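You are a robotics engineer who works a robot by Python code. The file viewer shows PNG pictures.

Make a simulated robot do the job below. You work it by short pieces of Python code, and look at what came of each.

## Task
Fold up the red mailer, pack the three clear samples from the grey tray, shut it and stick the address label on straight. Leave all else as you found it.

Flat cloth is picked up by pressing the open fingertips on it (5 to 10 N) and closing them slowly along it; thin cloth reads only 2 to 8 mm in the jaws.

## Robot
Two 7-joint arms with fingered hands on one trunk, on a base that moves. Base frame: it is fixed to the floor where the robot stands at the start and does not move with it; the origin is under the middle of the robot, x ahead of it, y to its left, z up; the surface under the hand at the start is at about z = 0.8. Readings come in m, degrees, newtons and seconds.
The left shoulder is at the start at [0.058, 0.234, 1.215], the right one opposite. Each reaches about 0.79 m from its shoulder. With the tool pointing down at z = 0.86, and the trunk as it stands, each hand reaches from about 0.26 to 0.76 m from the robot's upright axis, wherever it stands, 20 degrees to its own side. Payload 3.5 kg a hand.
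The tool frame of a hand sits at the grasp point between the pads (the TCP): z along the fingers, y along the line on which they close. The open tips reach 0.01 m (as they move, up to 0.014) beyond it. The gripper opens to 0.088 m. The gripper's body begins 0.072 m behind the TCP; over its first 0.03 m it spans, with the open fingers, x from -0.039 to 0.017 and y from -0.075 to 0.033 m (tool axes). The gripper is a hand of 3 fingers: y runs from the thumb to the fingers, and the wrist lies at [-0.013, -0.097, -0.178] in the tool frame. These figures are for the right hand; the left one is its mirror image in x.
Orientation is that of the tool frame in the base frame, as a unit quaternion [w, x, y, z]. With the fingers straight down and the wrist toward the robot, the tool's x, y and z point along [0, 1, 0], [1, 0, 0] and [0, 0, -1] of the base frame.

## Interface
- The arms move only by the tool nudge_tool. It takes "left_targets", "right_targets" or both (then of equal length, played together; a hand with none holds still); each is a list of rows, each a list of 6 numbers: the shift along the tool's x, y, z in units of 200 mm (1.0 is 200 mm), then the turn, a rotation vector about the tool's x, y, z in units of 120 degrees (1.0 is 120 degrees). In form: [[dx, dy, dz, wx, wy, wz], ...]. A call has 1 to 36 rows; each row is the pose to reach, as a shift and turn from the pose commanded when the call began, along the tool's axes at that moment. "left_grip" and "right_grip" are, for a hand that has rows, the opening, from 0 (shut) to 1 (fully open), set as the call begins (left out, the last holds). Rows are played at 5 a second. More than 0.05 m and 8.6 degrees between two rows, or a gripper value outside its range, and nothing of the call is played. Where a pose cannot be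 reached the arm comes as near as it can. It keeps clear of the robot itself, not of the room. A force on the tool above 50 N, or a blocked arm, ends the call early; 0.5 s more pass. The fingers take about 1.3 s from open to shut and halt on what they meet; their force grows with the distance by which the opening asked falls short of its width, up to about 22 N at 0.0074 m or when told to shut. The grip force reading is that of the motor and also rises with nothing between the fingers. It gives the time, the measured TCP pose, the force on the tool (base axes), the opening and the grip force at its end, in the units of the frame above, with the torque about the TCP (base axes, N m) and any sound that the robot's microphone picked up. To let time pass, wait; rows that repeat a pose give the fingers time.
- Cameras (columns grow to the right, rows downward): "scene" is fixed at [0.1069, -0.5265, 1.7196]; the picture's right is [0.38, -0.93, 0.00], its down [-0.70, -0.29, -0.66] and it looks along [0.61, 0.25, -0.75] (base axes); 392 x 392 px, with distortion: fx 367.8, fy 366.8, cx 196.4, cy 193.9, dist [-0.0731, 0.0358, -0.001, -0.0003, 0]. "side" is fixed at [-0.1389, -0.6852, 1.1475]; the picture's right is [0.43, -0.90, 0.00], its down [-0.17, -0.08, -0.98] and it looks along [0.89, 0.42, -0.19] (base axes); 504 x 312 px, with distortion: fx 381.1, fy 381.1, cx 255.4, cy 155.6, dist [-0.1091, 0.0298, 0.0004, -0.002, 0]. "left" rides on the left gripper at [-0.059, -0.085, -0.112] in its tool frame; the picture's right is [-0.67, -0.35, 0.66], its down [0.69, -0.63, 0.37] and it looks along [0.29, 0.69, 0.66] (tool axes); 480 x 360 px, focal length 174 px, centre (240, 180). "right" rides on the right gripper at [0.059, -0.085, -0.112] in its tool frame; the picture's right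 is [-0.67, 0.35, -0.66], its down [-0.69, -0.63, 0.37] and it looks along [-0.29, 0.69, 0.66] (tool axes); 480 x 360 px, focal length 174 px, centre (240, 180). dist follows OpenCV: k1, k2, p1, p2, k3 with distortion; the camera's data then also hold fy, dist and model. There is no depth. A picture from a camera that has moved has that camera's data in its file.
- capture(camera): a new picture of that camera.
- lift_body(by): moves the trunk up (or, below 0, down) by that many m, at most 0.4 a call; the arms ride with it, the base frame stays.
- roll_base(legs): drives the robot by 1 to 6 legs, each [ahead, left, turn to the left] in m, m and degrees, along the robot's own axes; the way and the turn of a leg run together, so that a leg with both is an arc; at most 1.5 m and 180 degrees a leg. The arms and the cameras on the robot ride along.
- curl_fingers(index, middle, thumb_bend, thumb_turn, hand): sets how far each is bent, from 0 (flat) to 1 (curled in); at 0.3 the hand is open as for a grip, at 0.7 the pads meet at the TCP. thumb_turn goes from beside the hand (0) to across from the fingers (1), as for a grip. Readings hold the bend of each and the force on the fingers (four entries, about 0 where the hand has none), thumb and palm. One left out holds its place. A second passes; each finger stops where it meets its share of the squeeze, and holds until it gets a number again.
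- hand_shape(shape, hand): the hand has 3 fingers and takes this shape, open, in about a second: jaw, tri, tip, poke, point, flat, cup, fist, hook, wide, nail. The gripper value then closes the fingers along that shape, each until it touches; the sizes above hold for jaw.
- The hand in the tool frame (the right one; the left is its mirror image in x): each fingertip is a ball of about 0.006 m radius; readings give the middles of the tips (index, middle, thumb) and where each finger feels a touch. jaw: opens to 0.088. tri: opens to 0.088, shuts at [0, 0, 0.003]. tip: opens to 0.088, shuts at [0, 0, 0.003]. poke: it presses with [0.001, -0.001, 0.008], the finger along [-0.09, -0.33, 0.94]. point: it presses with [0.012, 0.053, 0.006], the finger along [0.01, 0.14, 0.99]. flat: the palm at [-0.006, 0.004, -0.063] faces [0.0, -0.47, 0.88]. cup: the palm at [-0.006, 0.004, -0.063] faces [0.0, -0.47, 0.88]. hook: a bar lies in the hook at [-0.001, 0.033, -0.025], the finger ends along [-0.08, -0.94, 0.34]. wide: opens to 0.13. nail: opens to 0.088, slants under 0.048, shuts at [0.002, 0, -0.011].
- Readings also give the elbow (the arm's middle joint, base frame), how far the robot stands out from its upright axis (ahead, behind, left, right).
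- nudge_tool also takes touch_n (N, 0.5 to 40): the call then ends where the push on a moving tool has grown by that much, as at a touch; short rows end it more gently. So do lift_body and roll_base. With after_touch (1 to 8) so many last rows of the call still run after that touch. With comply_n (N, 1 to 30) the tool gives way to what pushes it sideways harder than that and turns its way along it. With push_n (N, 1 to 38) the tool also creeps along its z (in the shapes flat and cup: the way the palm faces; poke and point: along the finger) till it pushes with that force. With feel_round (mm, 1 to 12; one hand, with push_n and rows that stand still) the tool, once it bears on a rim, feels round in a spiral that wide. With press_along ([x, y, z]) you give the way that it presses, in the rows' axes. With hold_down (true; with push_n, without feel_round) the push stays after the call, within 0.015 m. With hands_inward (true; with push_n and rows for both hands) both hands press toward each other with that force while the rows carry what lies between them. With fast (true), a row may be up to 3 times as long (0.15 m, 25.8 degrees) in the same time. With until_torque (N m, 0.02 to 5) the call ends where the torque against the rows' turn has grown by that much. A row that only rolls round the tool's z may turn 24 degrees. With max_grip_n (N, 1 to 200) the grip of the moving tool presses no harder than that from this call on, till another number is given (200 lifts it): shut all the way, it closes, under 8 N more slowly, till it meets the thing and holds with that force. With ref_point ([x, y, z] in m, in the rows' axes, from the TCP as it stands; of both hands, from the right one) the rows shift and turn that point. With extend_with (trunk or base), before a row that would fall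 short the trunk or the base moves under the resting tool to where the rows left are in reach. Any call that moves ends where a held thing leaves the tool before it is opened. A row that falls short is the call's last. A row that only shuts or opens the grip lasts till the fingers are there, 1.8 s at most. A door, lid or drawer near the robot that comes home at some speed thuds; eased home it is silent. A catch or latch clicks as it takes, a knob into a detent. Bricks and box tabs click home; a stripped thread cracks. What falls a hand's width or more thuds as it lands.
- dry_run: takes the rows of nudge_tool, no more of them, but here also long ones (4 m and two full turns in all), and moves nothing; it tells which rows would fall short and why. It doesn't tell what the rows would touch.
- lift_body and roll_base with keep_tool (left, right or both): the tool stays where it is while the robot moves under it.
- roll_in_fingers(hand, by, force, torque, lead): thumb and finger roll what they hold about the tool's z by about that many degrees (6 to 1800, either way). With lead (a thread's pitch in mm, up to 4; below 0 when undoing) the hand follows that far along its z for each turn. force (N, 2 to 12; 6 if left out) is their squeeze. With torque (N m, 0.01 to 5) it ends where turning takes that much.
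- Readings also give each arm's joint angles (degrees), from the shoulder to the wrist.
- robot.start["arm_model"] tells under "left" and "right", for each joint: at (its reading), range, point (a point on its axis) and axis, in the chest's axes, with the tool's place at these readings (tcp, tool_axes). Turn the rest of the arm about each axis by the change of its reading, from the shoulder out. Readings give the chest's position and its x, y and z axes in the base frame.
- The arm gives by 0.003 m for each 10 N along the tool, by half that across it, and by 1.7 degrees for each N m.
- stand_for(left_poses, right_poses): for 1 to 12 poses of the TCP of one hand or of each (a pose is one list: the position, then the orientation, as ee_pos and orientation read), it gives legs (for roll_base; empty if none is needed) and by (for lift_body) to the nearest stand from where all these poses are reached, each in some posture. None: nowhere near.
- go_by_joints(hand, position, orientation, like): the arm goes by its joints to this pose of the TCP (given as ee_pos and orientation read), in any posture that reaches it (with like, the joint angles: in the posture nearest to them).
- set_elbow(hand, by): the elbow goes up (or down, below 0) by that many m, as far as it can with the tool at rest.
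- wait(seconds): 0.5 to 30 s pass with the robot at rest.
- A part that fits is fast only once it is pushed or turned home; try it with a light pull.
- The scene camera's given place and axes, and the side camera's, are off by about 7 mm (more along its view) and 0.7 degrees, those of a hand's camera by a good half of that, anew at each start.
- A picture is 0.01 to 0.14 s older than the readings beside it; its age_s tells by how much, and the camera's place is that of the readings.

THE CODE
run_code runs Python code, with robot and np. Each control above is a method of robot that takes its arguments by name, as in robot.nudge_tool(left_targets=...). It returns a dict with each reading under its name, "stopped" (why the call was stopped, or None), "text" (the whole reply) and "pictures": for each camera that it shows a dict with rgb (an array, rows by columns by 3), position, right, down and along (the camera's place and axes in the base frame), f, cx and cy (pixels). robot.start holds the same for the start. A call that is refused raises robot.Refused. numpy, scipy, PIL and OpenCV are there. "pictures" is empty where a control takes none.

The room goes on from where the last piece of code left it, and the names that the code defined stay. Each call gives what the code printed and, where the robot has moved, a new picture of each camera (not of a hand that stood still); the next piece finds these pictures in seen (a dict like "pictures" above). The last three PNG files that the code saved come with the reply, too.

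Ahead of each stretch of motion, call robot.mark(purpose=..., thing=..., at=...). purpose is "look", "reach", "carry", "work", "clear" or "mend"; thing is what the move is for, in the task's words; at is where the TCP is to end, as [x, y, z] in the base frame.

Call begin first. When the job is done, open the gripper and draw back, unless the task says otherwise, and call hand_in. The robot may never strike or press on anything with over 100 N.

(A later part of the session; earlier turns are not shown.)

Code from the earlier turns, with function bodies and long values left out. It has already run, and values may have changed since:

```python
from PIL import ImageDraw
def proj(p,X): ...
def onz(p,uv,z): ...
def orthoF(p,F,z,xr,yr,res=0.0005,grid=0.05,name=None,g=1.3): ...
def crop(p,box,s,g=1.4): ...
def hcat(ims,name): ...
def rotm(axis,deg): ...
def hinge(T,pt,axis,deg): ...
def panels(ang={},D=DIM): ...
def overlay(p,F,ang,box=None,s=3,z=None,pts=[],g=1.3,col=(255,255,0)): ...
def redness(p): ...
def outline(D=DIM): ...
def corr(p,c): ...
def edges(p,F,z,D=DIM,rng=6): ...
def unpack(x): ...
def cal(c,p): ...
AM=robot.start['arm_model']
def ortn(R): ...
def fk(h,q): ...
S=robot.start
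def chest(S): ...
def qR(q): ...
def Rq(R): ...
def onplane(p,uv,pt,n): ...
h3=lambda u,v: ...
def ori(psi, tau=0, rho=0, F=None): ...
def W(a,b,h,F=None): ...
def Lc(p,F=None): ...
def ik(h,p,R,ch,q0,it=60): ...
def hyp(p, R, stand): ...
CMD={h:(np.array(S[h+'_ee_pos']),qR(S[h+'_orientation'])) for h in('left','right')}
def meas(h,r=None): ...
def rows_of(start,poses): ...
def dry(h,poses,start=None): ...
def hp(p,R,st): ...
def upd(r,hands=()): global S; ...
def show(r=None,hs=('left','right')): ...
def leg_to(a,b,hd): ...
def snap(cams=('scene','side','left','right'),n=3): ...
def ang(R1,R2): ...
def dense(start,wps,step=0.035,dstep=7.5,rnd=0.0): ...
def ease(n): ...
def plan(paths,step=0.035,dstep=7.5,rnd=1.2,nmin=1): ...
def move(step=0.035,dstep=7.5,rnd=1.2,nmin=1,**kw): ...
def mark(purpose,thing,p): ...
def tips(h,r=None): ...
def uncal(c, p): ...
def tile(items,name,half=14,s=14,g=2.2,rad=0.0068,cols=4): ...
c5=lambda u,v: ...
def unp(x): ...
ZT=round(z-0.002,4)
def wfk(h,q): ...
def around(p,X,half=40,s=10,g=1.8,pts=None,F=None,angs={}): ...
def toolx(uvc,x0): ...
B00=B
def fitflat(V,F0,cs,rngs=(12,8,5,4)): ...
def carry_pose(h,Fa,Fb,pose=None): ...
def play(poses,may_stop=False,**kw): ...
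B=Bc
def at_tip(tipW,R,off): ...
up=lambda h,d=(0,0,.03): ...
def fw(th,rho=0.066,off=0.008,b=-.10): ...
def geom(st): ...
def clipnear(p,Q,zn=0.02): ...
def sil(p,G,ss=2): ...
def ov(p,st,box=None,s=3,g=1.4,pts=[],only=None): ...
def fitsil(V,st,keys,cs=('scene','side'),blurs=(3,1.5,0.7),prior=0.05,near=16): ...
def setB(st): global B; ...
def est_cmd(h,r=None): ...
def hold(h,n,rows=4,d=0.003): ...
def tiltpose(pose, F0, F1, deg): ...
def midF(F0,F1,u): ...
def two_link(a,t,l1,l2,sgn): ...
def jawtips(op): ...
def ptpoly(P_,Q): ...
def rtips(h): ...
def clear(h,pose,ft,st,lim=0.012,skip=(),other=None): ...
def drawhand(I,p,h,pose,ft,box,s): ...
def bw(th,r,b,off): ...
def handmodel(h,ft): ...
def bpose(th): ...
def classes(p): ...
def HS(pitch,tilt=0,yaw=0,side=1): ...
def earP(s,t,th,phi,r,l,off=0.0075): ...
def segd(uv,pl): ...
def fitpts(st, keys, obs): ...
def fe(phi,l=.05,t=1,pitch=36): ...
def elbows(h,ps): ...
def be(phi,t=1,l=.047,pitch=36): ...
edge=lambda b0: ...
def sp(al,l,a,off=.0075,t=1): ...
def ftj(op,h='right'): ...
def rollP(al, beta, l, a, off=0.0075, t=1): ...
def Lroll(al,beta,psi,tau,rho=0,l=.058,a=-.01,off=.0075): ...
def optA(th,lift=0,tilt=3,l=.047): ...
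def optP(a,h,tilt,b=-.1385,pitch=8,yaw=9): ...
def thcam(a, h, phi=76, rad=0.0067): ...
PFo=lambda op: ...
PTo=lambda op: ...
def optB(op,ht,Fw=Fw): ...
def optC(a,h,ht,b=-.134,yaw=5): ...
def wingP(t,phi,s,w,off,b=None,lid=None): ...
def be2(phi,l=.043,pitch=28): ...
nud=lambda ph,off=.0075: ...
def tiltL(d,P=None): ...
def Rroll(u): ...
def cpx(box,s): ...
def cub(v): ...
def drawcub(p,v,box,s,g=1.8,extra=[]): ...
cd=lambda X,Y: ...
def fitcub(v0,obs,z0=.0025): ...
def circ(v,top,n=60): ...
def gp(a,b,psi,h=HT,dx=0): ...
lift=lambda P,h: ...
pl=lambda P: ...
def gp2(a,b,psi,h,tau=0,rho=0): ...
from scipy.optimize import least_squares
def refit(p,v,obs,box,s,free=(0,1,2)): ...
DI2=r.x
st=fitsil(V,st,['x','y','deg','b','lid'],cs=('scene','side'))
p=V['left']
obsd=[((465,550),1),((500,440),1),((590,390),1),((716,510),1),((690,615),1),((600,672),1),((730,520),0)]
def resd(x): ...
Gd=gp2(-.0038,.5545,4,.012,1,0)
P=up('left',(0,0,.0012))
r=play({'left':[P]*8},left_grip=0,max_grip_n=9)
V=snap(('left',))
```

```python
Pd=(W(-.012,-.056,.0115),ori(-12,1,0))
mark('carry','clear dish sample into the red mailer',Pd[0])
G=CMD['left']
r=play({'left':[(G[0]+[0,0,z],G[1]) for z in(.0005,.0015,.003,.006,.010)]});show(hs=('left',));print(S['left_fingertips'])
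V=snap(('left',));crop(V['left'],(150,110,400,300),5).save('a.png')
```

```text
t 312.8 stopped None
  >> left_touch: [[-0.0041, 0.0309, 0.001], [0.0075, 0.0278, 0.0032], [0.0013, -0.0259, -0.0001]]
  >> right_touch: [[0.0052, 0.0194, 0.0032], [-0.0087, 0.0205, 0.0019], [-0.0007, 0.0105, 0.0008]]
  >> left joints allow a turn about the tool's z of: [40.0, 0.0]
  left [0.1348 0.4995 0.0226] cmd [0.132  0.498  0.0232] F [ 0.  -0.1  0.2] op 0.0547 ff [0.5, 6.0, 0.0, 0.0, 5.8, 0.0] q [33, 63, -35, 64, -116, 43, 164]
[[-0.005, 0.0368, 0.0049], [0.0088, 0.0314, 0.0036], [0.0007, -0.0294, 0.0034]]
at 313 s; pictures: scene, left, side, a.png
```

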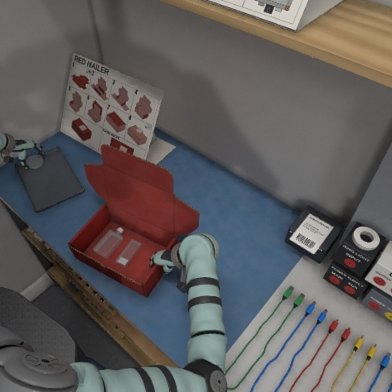

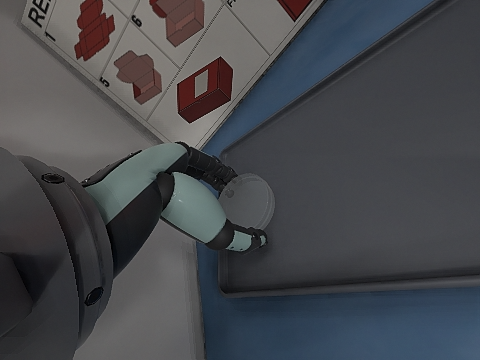

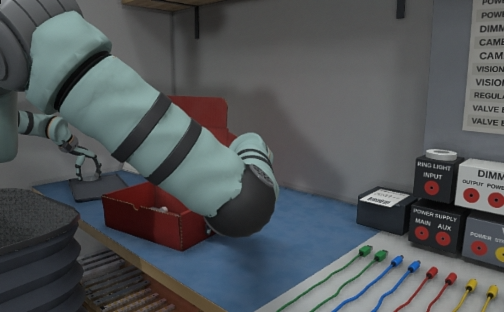

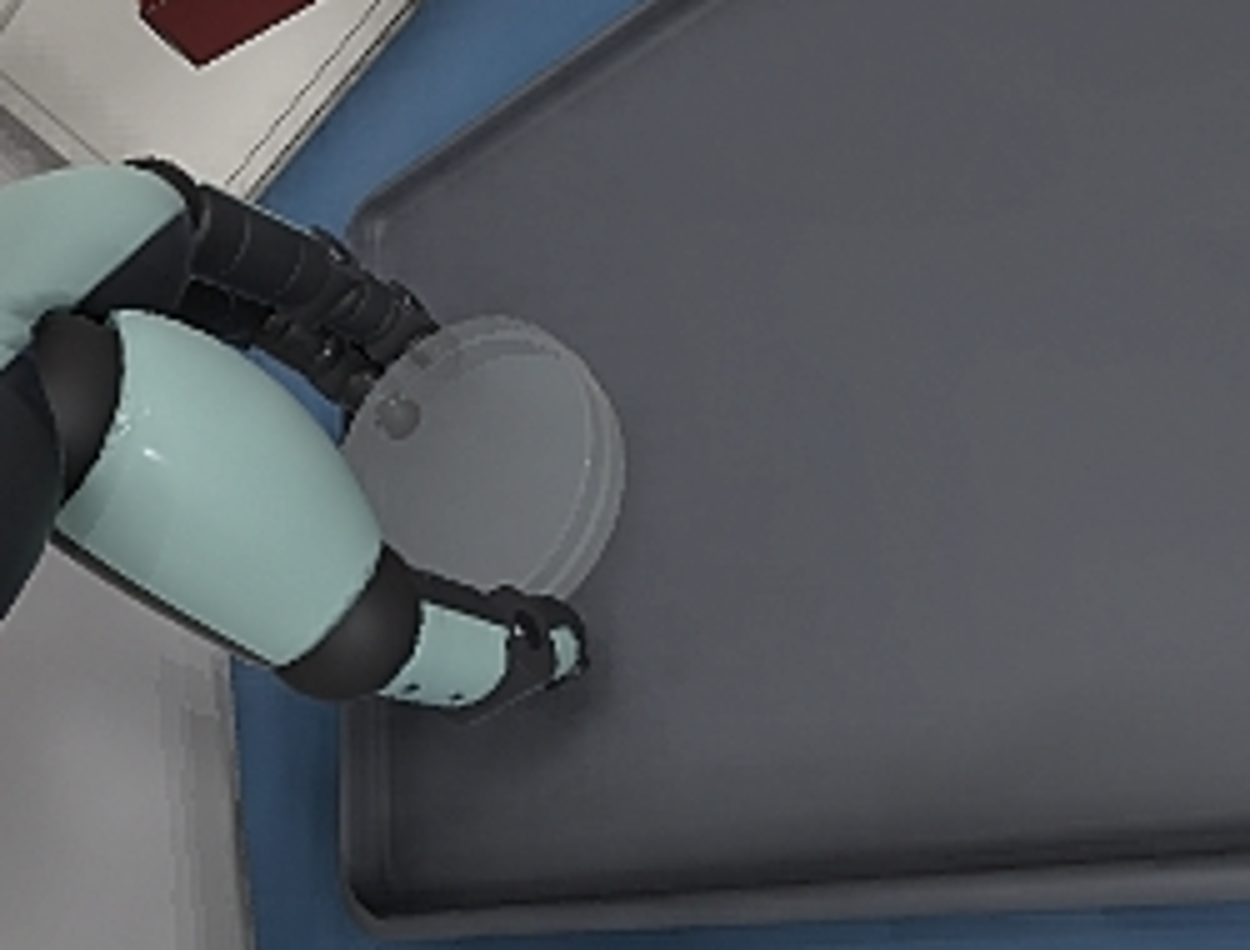

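```python
G=CMD['left'];oth=(meas('right'),rtips('right'))
Pd=(W(-.004,-.0555,.0095),ori(-12,1,0))
wp=[lift(G,.06),(W(.06,.36,.105),ori(-10,1,0)),(W(-.002,.22,.116),ori(-16,1,0)),(W(-.004,.02,.116),ori(-14,1,0)),(W(-.004,-.048,.09),Pd[1]),lift(Pd,.028)]
ps=plan({'left':wp},step=.028,rnd=.9)['left']
for P,e in zip(ps+[Pd],elbows('left',ps+[Pd])): print(Lc(P[0]),clear('left',P,np.array(rtips('left')),st,.02,other=oth),e[1].round(),round(e[2],4))
print(dry('left',ps+[Pd])['text'])
```

```text
[0.132  0.498  0.0397] {} [  33.   65.  -35.   66. -117.   45.  166.] 0.0
[0.1271 0.4886 0.0591] {} [  33.   68.  -35.   72. -119.   47.  171.] 0.0
[0.1166 0.4686 0.0696] {} [  26.   65.  -23.   79. -131.   55.  171.] 0.0002
[0.1044 0.4452 0.0772] {} [  22.   61.  -14.   86. -140.   63.  171.] 0.0001
[0.0922 0.4218 0.0848] {} [  19.   58.  -10.   93. -146.   69.  171.] 0.0
[0.0801 0.3984 0.0925] {} [  17.   55.   -7.   99. -152.   75.  171.] 0.0
[0.0679 0.375  0.0999] {} [  16.   52.   -5.  104. -157.   80.  171.] 0.0
[0.0562 0.3509 0.1051] {} [  16.   50.   -5.  109. -161.   85.  171.] 0.0
[0.045  0.3261 0.1077] {} [  15.   48.   -6.  113. -163.   88.  171.] 0.0041
[0.0339 0.301  0.1096] {} [  15.   47.   -7.  116. -163.   89.  171.] 0.0111
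[0.0228 0.276  0.1116] {} [  16.   46.   -8.  118. -163.   91.  171.] 0.0183
[0.0117 0.251  0.1136] {} [  16.   45.   -9.  120. -163.   92.  171.] 0.0257
[0.0023 0.2256 0.1152] {} [  17.   44.  -11.  122. -163.   93.  171.] 0.0338
[-0.002  0.199  0.116] {} [  19.   42.  -13.  122. -163.   94.  171.] 0.0434
[-0.0025  0.1716  0.116 ] {} [  22.   40.  -16.  121. -163.   95.  171.] 0.0539
[-0.0028  0.1441  0.116 ] {} [  24.   38.  -18.  119. -163.   95.  171.] 0.0641
[-0.003   0.1167  0.116 ] {} [  27.   35.  -21.  117. -163.   95.  171.] 0.074
[-0.0033  0.0892  0.116 ] {} [  30.   33.  -23.  114. -163.   95.  171.] 0.0835
[-0.0036  0.0618  0.116 ] {} [  33.   30.  -26.  111. -163.   95.  171.] 0.0925
[-0.0038  0.0345  0.1154] {} [  36.   27.  -28.  107. -163.   95.  171.] 0.1009
[-0.004   0.0079  0.1106] {} [  39.   23.  -30.  102. -163.   94.  171.] 0.1089
[-0.004  -0.0179  0.1015] {} [  41.   19.  -32.   97. -163.   92.  171.] 0.1164
[-0.004  -0.0396  0.0886] {} [  42.   16.  -33.   92. -163.   89.  171.] 0.1219
[-0.004  -0.0505  0.0673] {} [  40.   13.  -33.   88. -163.   83.  171.] 0.1231
[-0.004  -0.054   0.0403] {'indextip/otherhand': 20} [  36.   11.  -33.   85. -163.   77.  171.] 0.1212
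[-0.004  -0.0555  0.028 ] {'thumbtip/floor': 15, 'indextip/floor': 15, 'middletip/floor': 16, 'thumbtip/table': 18, 'indextip/table': 18, 'middletip/table': 19} [  34.   10.  -33.   84. -163.   74.  171.] 0.1201
[-0.004  -0.0555  0.0095] {'thumb/floor': 20, 'thumbtip/floor': -4, 'indextip/floor': -4, 'middletip/floor': -3, 'thumbtip/table': -1, 'indextip/table': -1, 'middletip/table': 0, 'palm/otherhand': 15, 'index/otherhand': 13} [  32.    9.  -32.   82. -163.   69.  171.] 0.1177
every row is in reach
left fingertips at the last pose, as now bent (base frame): [[0.567, -0.204, 0.809], [0.566, -0.189, 0.809], [0.506, -0.177, 0.809]]
at 313 s; pictures: scene, side
```

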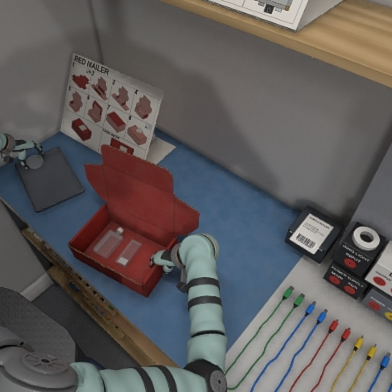

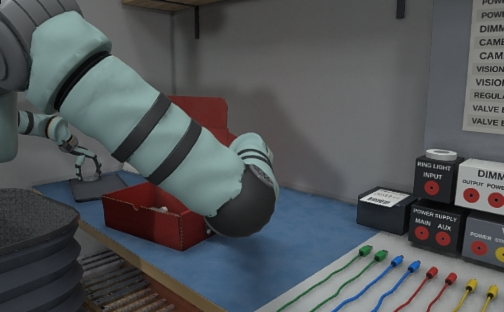

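```python
def postures(h,P,n=60,seed=0):
    rng=np.random.default_rng(seed);lo,hi=np.array(AM[h]['range']).T;ch=chest(S);o=[]
    for k in range(n):
        q0=lo+(hi-lo)*rng.uniform(.15,.85,7);q,e=ik(h,P[0],P[1],ch,q0,80)
        if e<5e-4: o.append((Lc(wfk(h,q)[2][3],B00),q))
    return sorted(o,key=lambda x:(np.sign(x[1][5]),x[0][2]))
for P in (ps[7],ps[13],ps[19],Pd):
    print(Lc(P[0]))
    o=postures('left',P,80)
    for e,q in o[::max(1,len(o)//14)]: print('   ',e.round(2),q.round())
```

```text
[0.0562 0.3509 0.1051]
    [-0.37  0.31  0.12] [  23.    9.   26.  110.   57. -116.   17.]
    [-0.38  0.33  0.12] [  21.   14.   22.  110.   59. -113.   21.]
    [-0.39  0.36  0.13] [  19.   20.   18.  110.   62. -109.   25.]
    [-0.32  0.23  0.14] [  34.   -6.   44.  110.   45. -122.    1.]
    [-0.42  0.42  0.16] [ 16.  36.   6. 109.  66. -97.  34.]
    [-0.43  0.48  0.21] [ 16.  51.  -6. 109.  68. -84.  41.]
    [-0.21  0.13  0.29] [  81.  -19.  105.  111.    5. -106.  -54.]
    [-0.4   0.53  0.38] [ 43.  83. -57. 111.  64. -48.  61.]
    [-0.38  0.53  0.43] [ 67.  87. -88. 111.  57. -38.  70.]
    [-0.36  0.52  0.46] [  84.   86. -110.  111.   49.  -31.   80.]
    [-0.32  0.22  0.14] [ 34.  -7.  45. 111. 140. 122.  96.]
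    [-0.26  0.16  0.2 ] [ 54. -19.  71. 111. 126. 118.  76.]
    [-0.43  0.47  0.21] [  16.   49.   -5.  109. -161.   85.  171.]
    [-0.43  0.47  0.21] [  16.   50.   -5.  109. -161.   85.  171.]
    [-0.42  0.53  0.31] [  25.   73.  -30.  110. -146.   62. -162.]
    [-0.18  0.15  0.39] [101.  -9. 132. 111. 115.  89.  48.]
[-0.002  0.199  0.116]
    [-0.4   0.24  0.1 ] [  15.   -1.    3.  127.   48. -123.   33.]
    [-0.4   0.23  0.1 ] [  16.   -4.    5.  127.   47. -124.   31.]
    [-0.4   0.22  0.11] [  16.   -6.    6.  127.   46. -124.   29.]
    [-0.4   0.19  0.11] [  16.  -11.    9.  127.   43. -124.   24.]
    [-0.41  0.31  0.11] [  15.   12.   -4.  127.   55. -119.   45.]
    [-0.41  0.33  0.12] [  16.   17.   -7.  127.   56. -118.   49.]
    [-0.39  0.15  0.12] [  19.  -20.   16.  127.   36. -123.   13.]
    [-0.39  0.14  0.13] [  19.  -22.   17.  127.   35. -123.   11.]
    [-0.4   0.37  0.13] [  17.   25.  -12.  127.   58. -113.   55.]
    [-0.4   0.39  0.15] [  18.   31.  -15.  127.   60. -110.   59.]
    [-0.4   0.41  0.16] [  20.   35.  -18.  127.   60. -108.   62.]
    [-0.37  0.49  0.25] [ 32.  57. -38. 128.  60. -90.  77.]
    [-0.34  0.5   0.33] [ 48.  68. -59. 129.  57. -78.  87.]
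    [-0.32  0.5   0.39] [ 67.  73. -82. 129.  52. -68.  97.]
    [-0.31  0.5   0.41] [ 73.  73. -90. 129.  51. -65. 100.]
    [-0.3   0.49  0.43] [ 80.  73. -98. 129.  48. -62. 104.]
    [-0.27  0.46  0.48] [ 100.   68. -122.  129.   40.  -54.  118.]
    [-0.4   0.18  0.11] [ 17. -13.  10. 127. 135. 124. 115.]
    [-0.39  0.14  0.13] [ 19. -22.  17. 127. 130. 123. 106.]
[-0.0038  0.0345  0.1154]
    [-0.38  0.19  0.12] [  21.   -9.  -22.  115.   27. -118.   52.]
    [-0.37  0.21  0.12] [  24.   -4.  -25.  115.   32. -120.   59.]
    [-0.39  0.15  0.12] [  19.  -16.  -19.  115.   20. -115.   43.]
    [-0.4   0.13  0.13] [  17.  -20.  -16.  115.   16. -113.   37.]
    [-0.4   0.13  0.13] [  17.  -22.  -16.  115.   14. -112.   36.]
    [-0.34  0.26  0.13] [  30.    7.  -32.  116.   42. -121.   73.]
    [-0.27  0.35  0.21] [  48.   28.  -53.  117.   57. -114.   98.]
    [-0.22  0.38  0.32] [ 69.  39. -76. 117.  62. -98. 114.]
    [-0.2   0.38  0.36] [ 78.  40. -85. 117.  62. -91. 119.]
    [-0.2   0.37  0.38] [ 83.  41. -91. 117.  62. -87. 122.]
    [-0.2   0.2   0.56] [ 128.   17. -139.  116.   47.  -45.  161.]
    [-0.38  0.17  0.12] [ 20. -13. -20. 115. 125. 117. 150.]
    [-0.27  0.36  0.21] [  48.   29.  -53.  117.  163.  113. -156.]
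    [-0.18  0.35  0.44] [  96.   39. -104.  117. -162.   77.  -95.]
    [-0.18  0.34  0.44] [  96.   39. -105.  117. -162.   77.  -94.]
    [-0.18  0.3   0.5 ] [ 110.   33. -120.  117. -157.   64.  -76.]
    [-0.22  0.15  0.57] [ 134.    9. -146.  116. -162.   38.  -25.]
[-0.004  -0.0555  0.0095]
    [-0.38  0.17  0.12] [ 22. -11. -35.  89.   8. -91.  60.]
    [-0.4   0.14  0.12] [ 18. -17. -29.  89.   1. -87.  51.]
    [-0.35  0.2   0.13] [ 28.  -4. -42.  90.  16. -95.  70.]
    [-0.41  0.13  0.13] [ 16. -20. -26.  89.  -3. -85.  46.]
    [-0.41  0.12  0.13] [ 15. -22. -25.  89.  -4. -84.  44.]
    [-0.41  0.12  0.13] [ 15. -22. -25.  89.  -4. -84.  44.]
    [-0.41  0.12  0.13] [ 15. -22. -25.  89.  -4. -84.  44.]
    [-0.32  0.23  0.14] [ 34.   3. -49.  90.  24. -97.  81.]
    [-0.24  0.28  0.22] [ 56.  15. -74.  91.  43. -94. 107.]
    [-0.21  0.28  0.26] [ 66.  17. -85.  91.  48. -89. 116.]
    [-0.19  0.27  0.29] [ 72.  17. -92.  91.  51. -85. 122.]
    [-0.17  0.23  0.36] [  90.   14. -111.   91.   57.  -72.  135.]
    [-0.28  0.26  0.17] [  44.   10.  -60.   91.  155.   97. -145.]
    [-0.17  0.22  0.37] [  92.   12. -114.   91. -161.   70.  -81.]
    [-0.17  0.22  0.38] [  94.   12. -116.   91. -159.   68.  -79.]
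    [-0.17  0.21  0.38] [  94.   11. -116.   91. -159.   68.  -78.]
    [-0.21  0.08  0.46] [ 119.  -11. -146.   89. -143.   37.  -32.]
at 313 s; pictures: none, as the robot has not moved
```

```python
wp=[lift(G,.065),(W(.075,.39,.095),ori(-6,1,0)),(W(-.002,.22,.118),ori(-12,1,0)),(W(-.004,.03,.118),ori(-12,1,0)),(W(-.004,-.048,.098),Pd[1])]
f,L=dense(CMD['left'],wp,.028,7.5,.9)
n=33;w=np.interp(np.arange(n),[0,2,13,18,n-3,n-1],[.4,.62,.62,1.1,1.1,.5]);u=np.cumsum(w)/w.sum()
ps=[f(min(x,1)) for x in u]
print(max(np.linalg.norm(a[0]-b[0]) for a,b in zip(ps,ps[1:])))
print(dry('left',ps+[lift(Pd,.05),Pd])['text'])
play({'left':ps});show();print(S['left_fingertips'],Lc(S['left_elbow'],B00))
V=snap();hcat([crop(V['left'],(100,60,420,360),3),crop(V['scene'],(0,100,220,310),4)],'a.png')
```

```text
0.025146633678857444
every row is in reach
left fingertips at the last pose, as now bent (base frame): [[0.567, -0.204, 0.809], [0.566, -0.189, 0.809], [0.506, -0.177, 0.809]]
t 321.3 stopped None
  >> left_touch: [[-0.0051, 0.0316, 0.0007], [0.0078, 0.0279, 0.0028], [-0.0012, -0.0249, 0.0003]]
  >> right_touch: [[0.005, 0.0199, 0.0028], [-0.0094, 0.0208, 0.0031], [-0.0008, 0.0103, 0.0008]]
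  >> left joints allow a turn about the tool's z of: [180.0, -50.0]
  left [-0.0034 -0.0496  0.0992] cmd [-0.004 -0.048  0.098] F [-0.1  0.1  0.1] op 0.0523 ff [0.7, 5.5, 0.1, 0.0, 5.5, 0.0] q [100, 22, -106, 104, 67, -77, 135]
  right [-0.002  -0.1376  0.0188] cmd [-0.0056 -0.1356  0.0165] F [-0.9  1.2  3.1] op 0.0106 ff [6.1, 3.1, 0.0, 0.0, 8.7, 1.7] q [36, 38, -35, 89, 105, -87, -34]
[[-0.0045, 0.0351, 0.0048], [0.0088, 0.0307, 0.0046], [-0.0006, -0.0288, 0.0015]] [-0.1635  0.2523  0.4369]
at 321 s; pictures: scene, left, side, a.png
```

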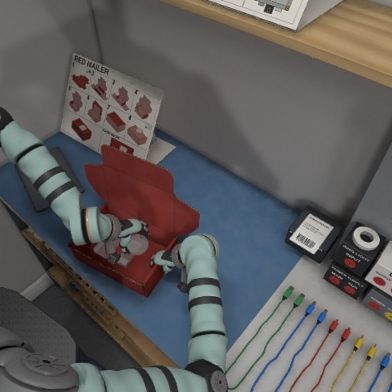

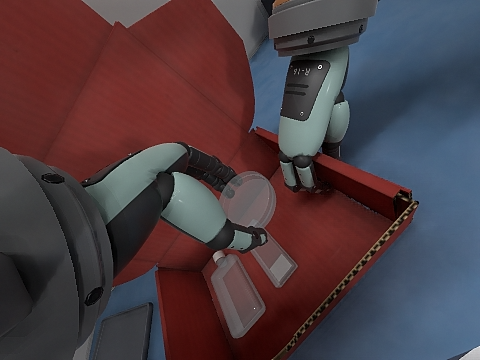

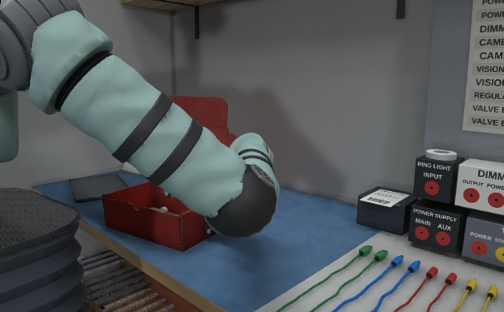

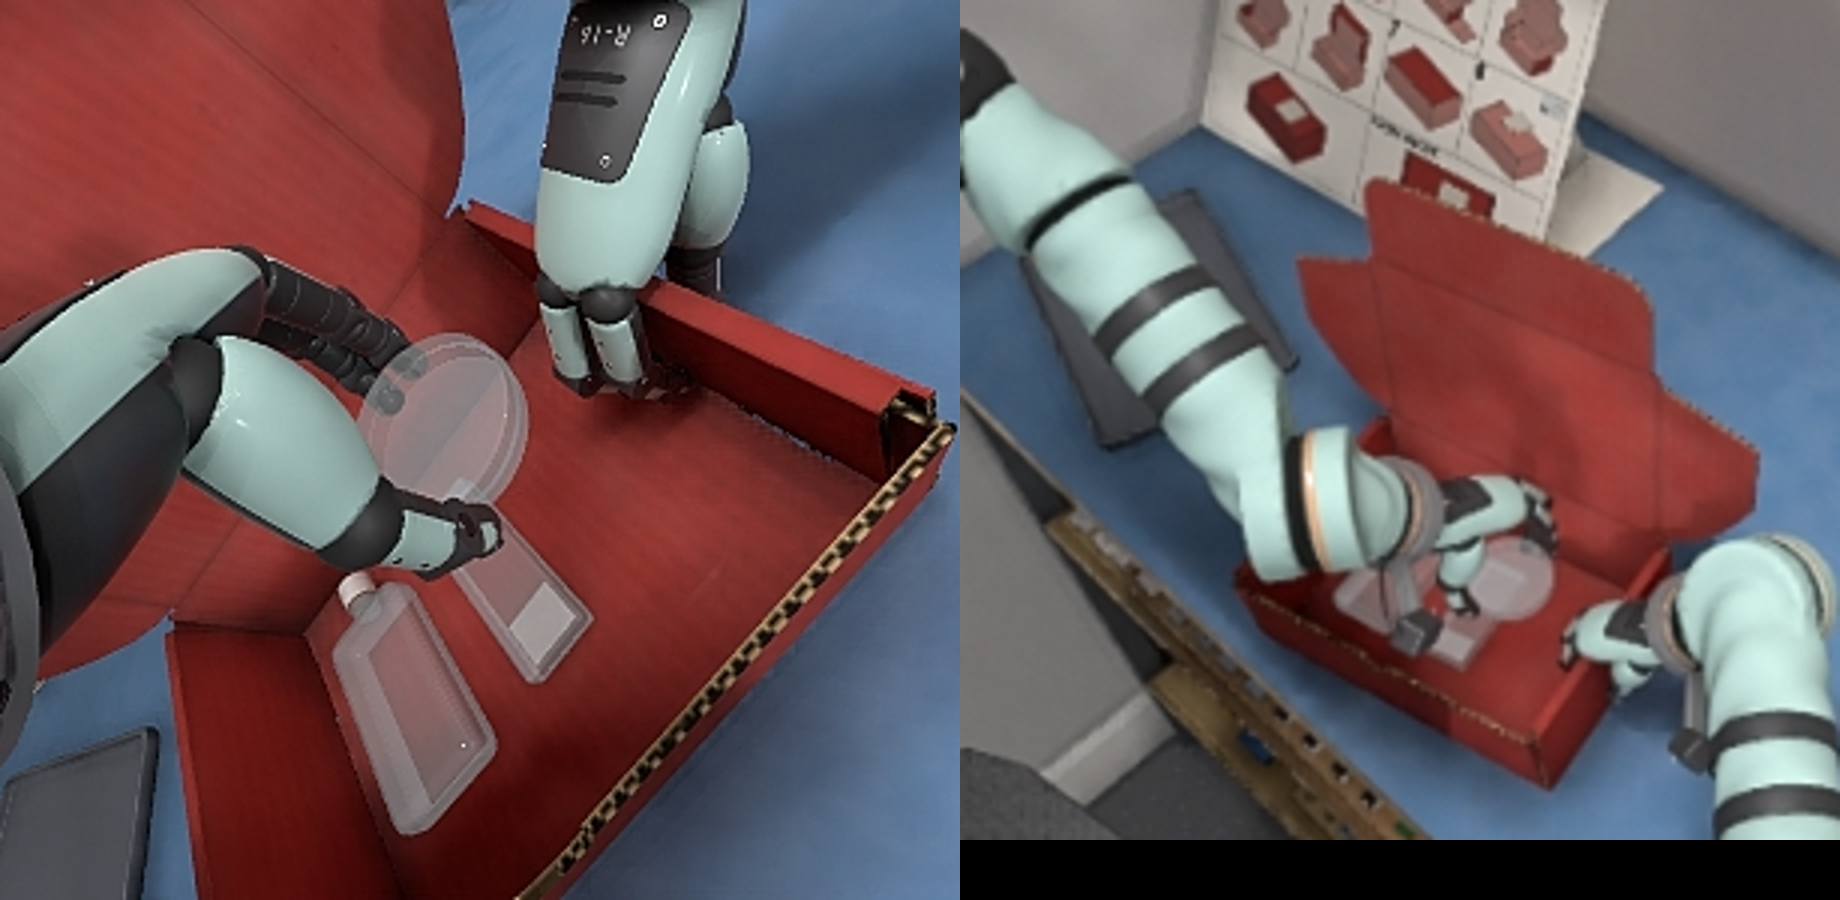

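```python
p=V['left'];c=lambda uv:np.array(uv)/3+[100,60]-.5
print('slide',[Lc(onz(p,c(uv),ZT+.003)) for uv in[(594,618)]],[Lc(onz(p,c(uv),ZT+.0145)) for uv in[(535,685),(463,480)]])
print('right tips',Lc(tips('right')))
P=meas('left')
I=crop(p,(200,150,300,260),9);d=ImageDraw.Draw(I)
for z,col in((-.005,(255,255,0)),(.007,(0,255,255))):
    t=np.linspace(0,6.283,60);X=np.c_[.0285*np.cos(t)-.000,.0285*np.sin(t)+.001,np.full(60,z)]@P[1].T+P[0]
    d.line([tuple(x) for x in (proj(p,X)+.5-[200,150])*9],fill=col)
for t in tips('left'):
    u,v=(proj(p,t)+.5-np.array([200,150]))*9;d.ellipse([u-4,v-4,u+4,v+4],outline=(255,0,255))
I.save('a.png')
```

```text
slide [array([-0.0321, -0.0217,  0.003 ])] [array([-0.0355,  0.0085,  0.0145]), array([ 0.0468, -0.021 ,  0.0145])]
right tips [[-0.0066 -0.1146  0.0157]
 [ 0.0067 -0.114   0.0163]
 [-0.0019 -0.1321  0.0184]]
at 321 s; pictures: a.png
```

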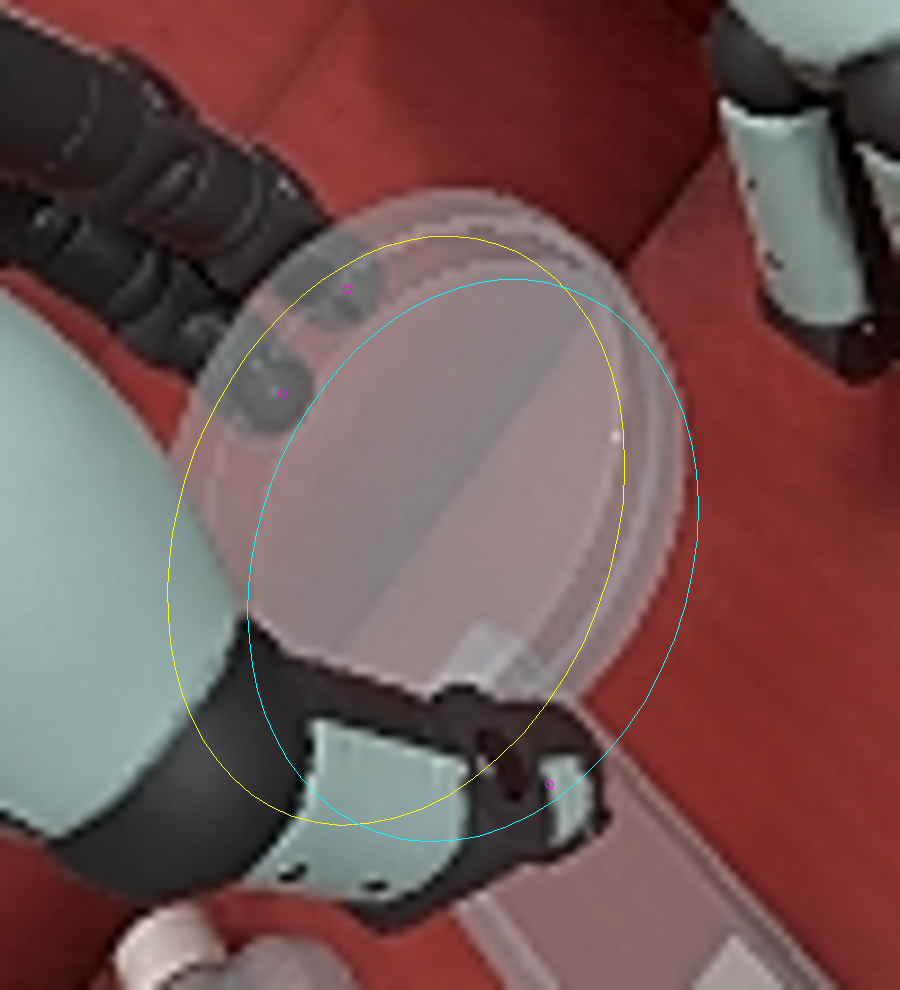

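```python
CMD['left']=meas('left')
Pd=(W(-.005,-.0525,.0105),ori(-10,1,0))
move(left=[lift(Pd,.06),lift(Pd,.027)],step=.02)
r=move(left=[Pd],step=.005,touch_n=1.3);show();print(S['left_fingertips'])
V=snap();hcat([crop(V['left'],(150,110,400,300),4),crop(V['scene'],(50,150,220,310),5)],'a.png')
```

```text
t 324.2 stopped None
  >> left_touch: [[-0.0056, 0.0313, 0.0001], [0.0073, 0.0268, 0.0032], [-0.0014, -0.0253, 0.0005]]
  >> right_touch: [[0.0046, 0.0198, 0.0034], [-0.0094, 0.0204, 0.0039], [0.0009, 0.0106, 0.0016]]
  >> left joints allow a turn about the tool's z of: [150.0, -40.0]
  left [-0.0043 -0.0516  0.0116] cmd [-0.005  -0.0525  0.0105] F [-0.7 -0.4  0.3] op 0.0517 ff [1.2, 6.3, 0.0, 0.0, 7.0, 0.1] q [91, 14, -111, 93, 58, -75, 138]
  right [-0.002  -0.1378  0.0188] cmd [-0.0056 -0.1356  0.0165] F [0.3 0.4 2.1] op 0.0106 ff [6.0, 3.0, 0.0, 0.0, 8.4, 1.5] q [36, 38, -35, 89, 105, -87, -34]
[[-0.0044, 0.0337, 0.0052], [0.0077, 0.0286, 0.0026], [-0.0006, -0.0288, 0.0015]]
at 324 s; pictures: scene, left, side, a.png
```

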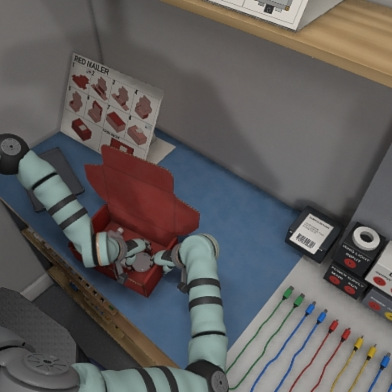

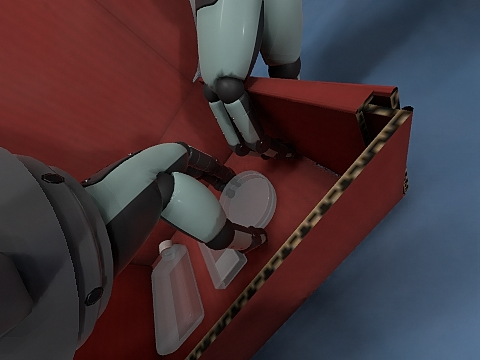

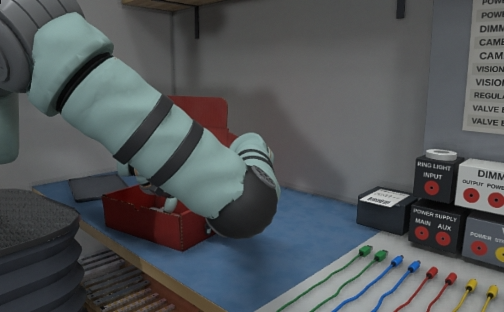

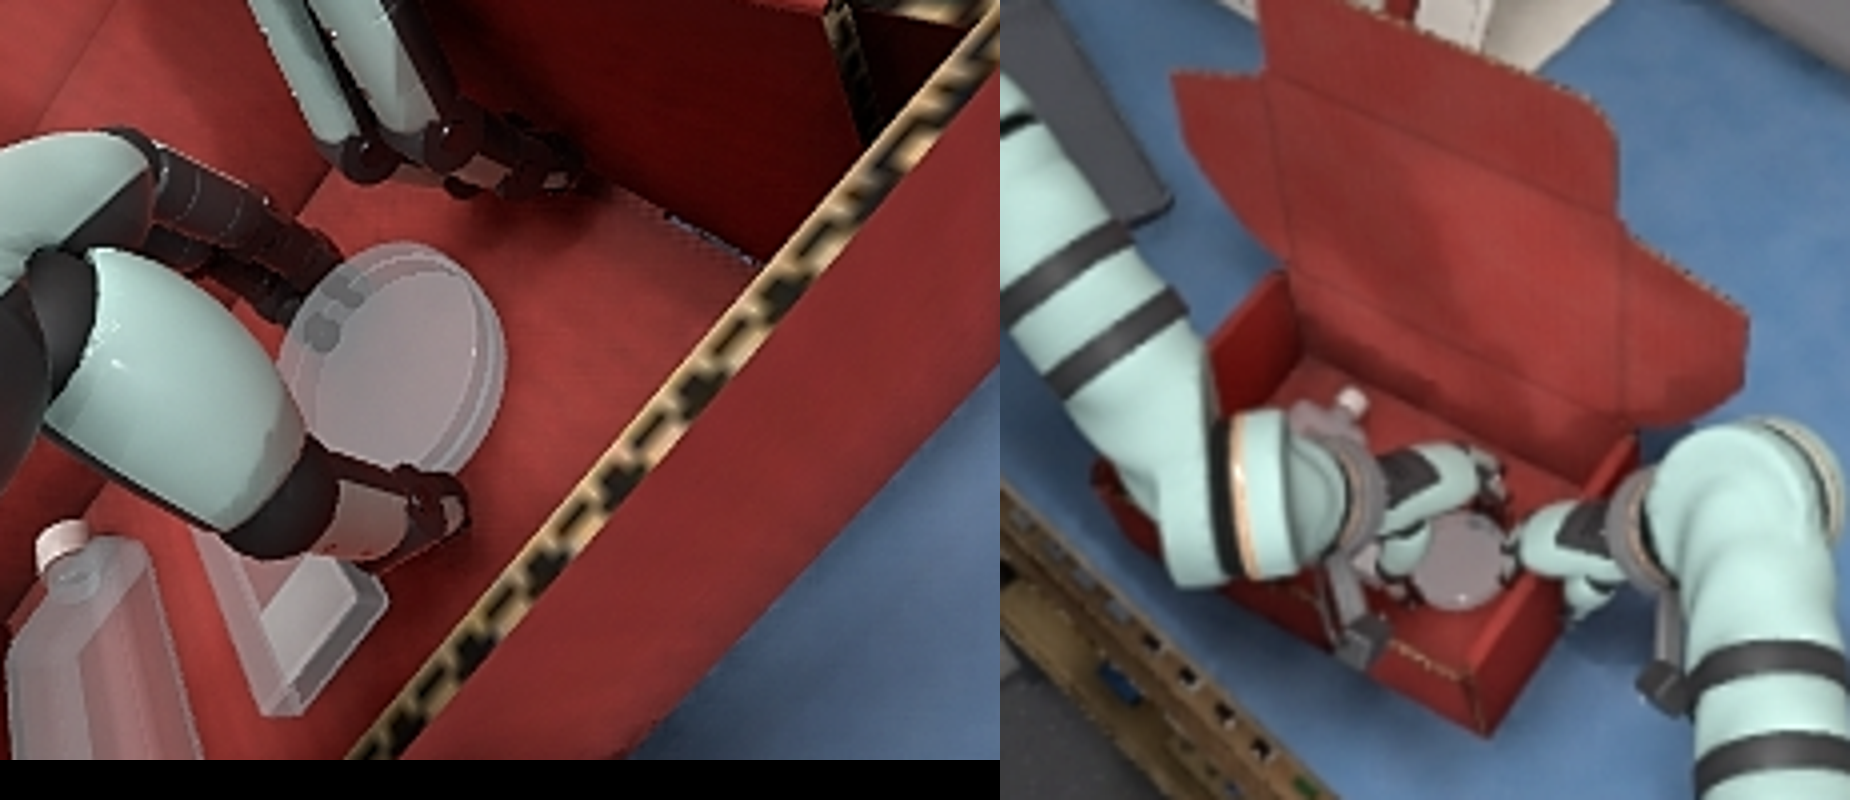

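```python
r=move(left=[up('left',(0,0,-.004))],step=.002,touch_n=1.2);show();print(S['left_fingertips'])
```

```text
t 325.2 stopped stopped in row 2 (left hand): the force on the tool changed by as much as was asked; the commanded pose now lies on the row's line, as far along as the tool got
  >> left_touch: [[-0.0056, 0.0305, 0.0002], [0.0075, 0.0262, 0.0032], [-0.001, -0.0244, -0.0001]]
  >> right_touch: [[0.0051, 0.0195, 0.002], [-0.009, 0.0197, 0.0028], [0.001, 0.0102, 0.0006]]
  >> left joints allow a turn about the tool's z of: [150.0, -40.0]
  >> stopped in row 2 (left hand): the force on the tool changed by as much as was asked; the commanded pose now lies on the row's line, as far along as the tool got
  left [-0.0046 -0.0516  0.0131] cmd [-0.0046 -0.0516  0.0131] F [ 0.9 -0.3 -1. ] op 0.0518 ff [1.0, 6.4, 0.1, 0.0, 6.8, 0.0] q [91, 15, -111, 93, 58, -74, 138]
  right [-0.002  -0.1378  0.0188] cmd [-0.0056 -0.1356  0.0165] F [0.9 0.7 1.6] op 0.0106 ff [6.0, 3.0, 0.0, 0.1, 8.6, 1.6] q [36, 38, -35, 89, 105, -87, -34]
[[-0.0054, 0.0339, 0.0048], [0.0088, 0.0282, 0.0032], [-0.0006, -0.0288, 0.0015]]
at 325 s; pictures: scene, side
```

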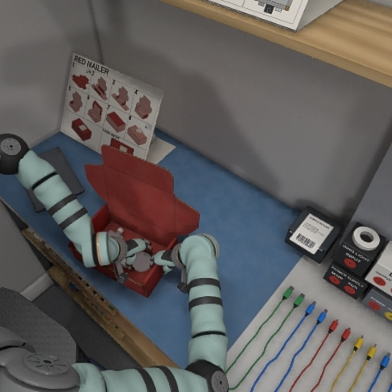

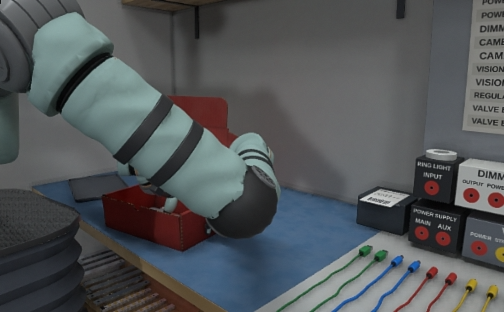

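```python
def tuckP(psi,l,b,off=0,lid=None,bw=None):
    bw=st['b'] if bw is None else bw;lid=st.get('lid',0) if lid is None else lid
    th=np.radians(bw+lid);C=np.array([.0795+.078*np.cos(np.radians(bw))+.1555*np.cos(th),b,.0015+.078*np.sin(np.radians(bw))+.1555*np.sin(th)])
    t=th+np.radians(psi);return W(*(C+l*np.array([np.cos(t),0,np.sin(t)])+off*np.array([-np.sin(t),0,np.cos(t)])))
print(Lc(tuckP(0,0,0)),Lc(tuckP(0,.072,0)))
def tuck_arc(bp,pitch,l=.052,tend=80,pend=108):
    o=[]
    for psi in np.r_[np.arange(0,24,4),np.arange(24,pend+.1,7)]:
        tau=np.interp(psi,[0,16,40,70,108],[8,36,54,68,tend])
        o.append((psi,at_tip(tuckP(psi,l,bp),HS(pitch,-tau,0,-1),np.array([0,0,.003]))))
    return o
P0=CMD['left'];oth=(meas('right'),rtips('right'))
for bp,pitch in((.04,90),(.06,70),(.07,55)):
    arc=tuck_arc(bp,pitch);T0=arc[0][1]
    wp=[lift(P0,.06),(W(-.004,-.03,.15),ori(-6,2,0)),(W(.02,bp*.7,.29),HS(pitch,-8,0,-1)),(W(.06,bp,.332),T0[1]),(T0[0]-T0[1][:,2]*.036+B.v([-.005,0,0]),T0[1]),T0]
    ps=wp+[P for _,P in arc]
    print(bp,pitch,dry('left',ps)['text'][:200])
    full=plan({'left':wp})['left']+[P for _,P in arc];E=elbows('left',full)
    for (psi,P),e in list(zip(arc,E[-len(arc):]))[::4]+[(arc[-1],E[-1])]:
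        print('  ',psi,Lc(P[0]),clear('left',P,ftj(.004),{**st,'tuck':psi},.02,skip=('tuck',),other=oth),Lc(e[0]).round(2),e[1].round(),round(e[2],3))
```

```text
[ 0.1012 -0.      0.234 ] [ 0.1085 -0.      0.3056]
0.04 90 every row is in reach
left fingertips at the last pose, as now bent (base frame): [[0.606, -0.103, 1.056], [0.604, -0.088, 1.051], [0.592, -0.096, 0.994]]
   0.0 [0.106  0.04   0.2887] {} [-0.1   0.31  0.54] [115.  44. -99. 102.  86. -79. 118.] 0.0
   16.0 [0.0902 0.04   0.2876] {} [-0.1   0.29  0.53] [ 114.   40. -108.  119.   60. -103.  156.] 0.0
   38.0 [0.0711 0.04   0.2798] {} [-0.08  0.3   0.45] [ 100.   36. -103.  122.   53. -135.  171.] 0.0
   66.0 [0.0533 0.04   0.2611] {} [-0.08  0.31  0.36] [  83.   33. -100.  119.   36. -151.  171.] 0.0
   94.0 [0.0463 0.04   0.2364] {} [-0.09  0.3   0.31] [  75.   30. -102.  112.   21. -154.  171.] 0.0
   108.0 [0.0474 0.04   0.2235] {} [-0.1   0.3   0.29] [  71.   28. -103.  107.   13. -153.  171.] 0.0
0.06 70 every row is in reach
left fingertips at the last pose, as now bent (base frame): [[0.606, -0.083, 1.056], [0.61, -0.069, 1.051], [0.595, -0.076, 0.994]]
   0.0 [0.1061 0.061  0.2885] {} [-0.12  0.39  0.51] [107.  58. -96. 111.  70. -58. 120.] 0.0
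   16.0 [0.0903 0.061  0.2874] {} [-0.11  0.4   0.47] [ 96.  57. -96. 126.  31. -82. 148.] 0.0
   38.0 [0.0713 0.061  0.2797] {} [-0.11  0.4   0.42] [  87.   53.  -98.  129.   13. -101.  156.] 0.0
   66.0 [0.0535 0.061  0.261 ] {} [-0.1   0.39  0.37] [  79.   48. -102.  126.   -3. -113.  161.] 0.0
   94.0 [0.0465 0.061  0.2364] {} [-0.11  0.38  0.33] [  74.   44. -106.  118.  -14. -120.  165.] 0.0
   108.0 [0.0476 0.061  0.2235] {} [-0.11  0.37  0.32] [  71.   42. -107.  113.  -18. -122.  167.] 0.0
0.07 55 every row is in reach
left fingertips at the last pose, as now bent (base frame): [[0.606, -0.073, 1.056], [0.613, -0.061, 1.05], [0.596, -0.066, 0.994]]
   0.0 [0.1061 0.0717 0.2881] {} [-0.14  0.43  0.49] [100.  65. -95. 113.  56. -41. 124.] 0.0
   16.0 [0.0906 0.0717 0.2871] {} [-0.14  0.45  0.42] [ 81.  65. -84. 125.  11. -60. 145.] 0.0
   38.0 [0.0715 0.0717 0.2795] {} [-0.15  0.45  0.37] [ 70.  62. -83. 128. -13. -71. 151.] 0.0
   66.0 [0.0538 0.0717 0.2608] {} [-0.15  0.45  0.33] [ 62.  58. -86. 124. -34. -79. 155.] 0.0
   94.0 [0.0468 0.0717 0.2363] {} [-0.16  0.44  0.3 ] [ 58.  54. -89. 117. -48. -84. 160.] 0.0
   108.0 [0.0479 0.0717 0.2235] {} [-0.16  0.43  0.29] [ 56.  52. -90. 112. -54. -87. 163.] 0.0
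at 325 s; pictures: scene, side
```

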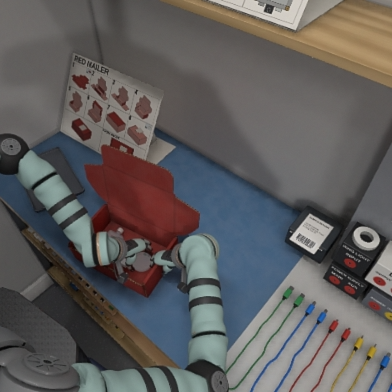

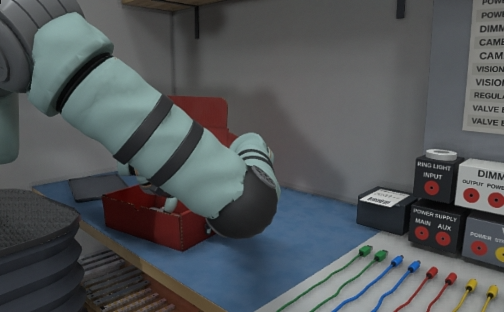

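```python
bp,pitch=.062,62
arc=tuck_arc(bp,pitch,tend=78);T0=arc[0][1];zz=T0[1][:,2]
TA=(T0[0]-zz*.04,T0[1])
rel=[(P0[0]+[0,0,.0005],P0[1]),(P0[0]+[0,0,.002],P0[1])]
wp=[lift(P0,.07),(W(-.004,-.03,.14),ori(-7,2,-4)),(W(.012,.05,.27),HS(70,-8,0,-1)),(W(.055,.08,.335),T0[1]),(TA[0]+B.v([-.012,.002,.006]),T0[1]),TA]
ps=rel+plan({'left':wp},step=.03,rnd=.9)['left']
for i,P in enumerate(ps): print(i,Lc(P[0]),clear('left',P,ftj(.069 if i<8 else .04),st,.016,other=oth))
```

```text
0 [-0.0046 -0.0516  0.0136] {'thumbtip/floor': 1, 'indextip/floor': 1, 'middletip/floor': 2, 'thumbtip/table': 4, 'indextip/table': 4, 'middletip/table': 5}
1 [-0.0046 -0.0516  0.0151] {'thumbtip/floor': 3, 'indextip/floor': 3, 'middletip/floor': 4, 'thumbtip/table': 6, 'indextip/table': 6, 'middletip/table': 7}
2 [-0.0046 -0.0516  0.0308] {}
3 [-0.0045 -0.0506  0.0603] {}
4 [-0.0044 -0.0455  0.0891] {}
5 [-0.0041 -0.0369  0.1173] {}
6 [-0.0029 -0.0258  0.1445] {}
7 [-0.0003 -0.0115  0.1701] {}
8 [0.0028 0.0039 0.1951] {}
9 [0.0059 0.0193 0.2202] {}
10 [0.009  0.0348 0.2452] {}
11 [0.0152 0.0489 0.2698] {}
12 [0.0274 0.0607 0.2933] {}
13 [0.0428 0.0713 0.316 ] {}
14 [0.0628 0.0795 0.3294] {}
15 [0.0891 0.0832 0.3282] {'middletip/tuck': 13}
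16 [0.1012 0.0822 0.3233] {}
at 325 s; pictures: none, as the robot has not moved
```

```python
mark('clear','clear dish sample',ps[5][0])
play({'left':ps[:6]},left_grip=.78)
mark('reach','tuck flap of the red mailer',T0[0])
play({'left':ps[6:]},left_grip=.42);show()
V=snap()
st2=fitsil(V,st,['x','y','deg','b','lid'],cs=('scene','side'))
hcat([ov(V['scene'],st2,(50,110,220,310),4.5,only=['lid','tuck','wL','wR']),ov(V['side'],st2,(90,60,260,260),4.5,only=['lid','tuck','wL','wR'])],'a.png')
ov(V['left'],st2,None,3,only=['lid','tuck','wL','wR'],pts=list(tips('left'))).save('b.png')
```

```text
t 330.4 stopped None
  >> right_touch: [[0.0051, 0.0191, 0.0028], [-0.0086, 0.0202, 0.0028], [-0.0003, 0.009, 0.0009]]
  >> left joints allow a turn about the tool's z of: [30.0, -100.0]
  left [0.1024 0.083  0.3218] cmd [0.1012 0.0822 0.3233] F [0.8 0.2 0.2] op 0.0372 ff [0.0, 0.1, 0.0, 0.0, 0.0, 0.1] q [107, 67, -95, 115, 71, -49, 116]
  right [-0.0019 -0.1371  0.0189] cmd [-0.0056 -0.1356  0.0165] F [0.6 0.5 0.7] op 0.0106 ff [5.4, 2.9, 0.0, 0.0, 8.1, 1.2] q [36, 38, -35, 89, 105, -87, -34]
cost 2.4 {'x': 0.5431, 'y': -0.1325, 'deg': -6.9, 'b': 85.7, 'lid': -1.6} room [-0.0586  0.0422]
at 330 s; pictures: scene, left, side, a.png, b.png
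```

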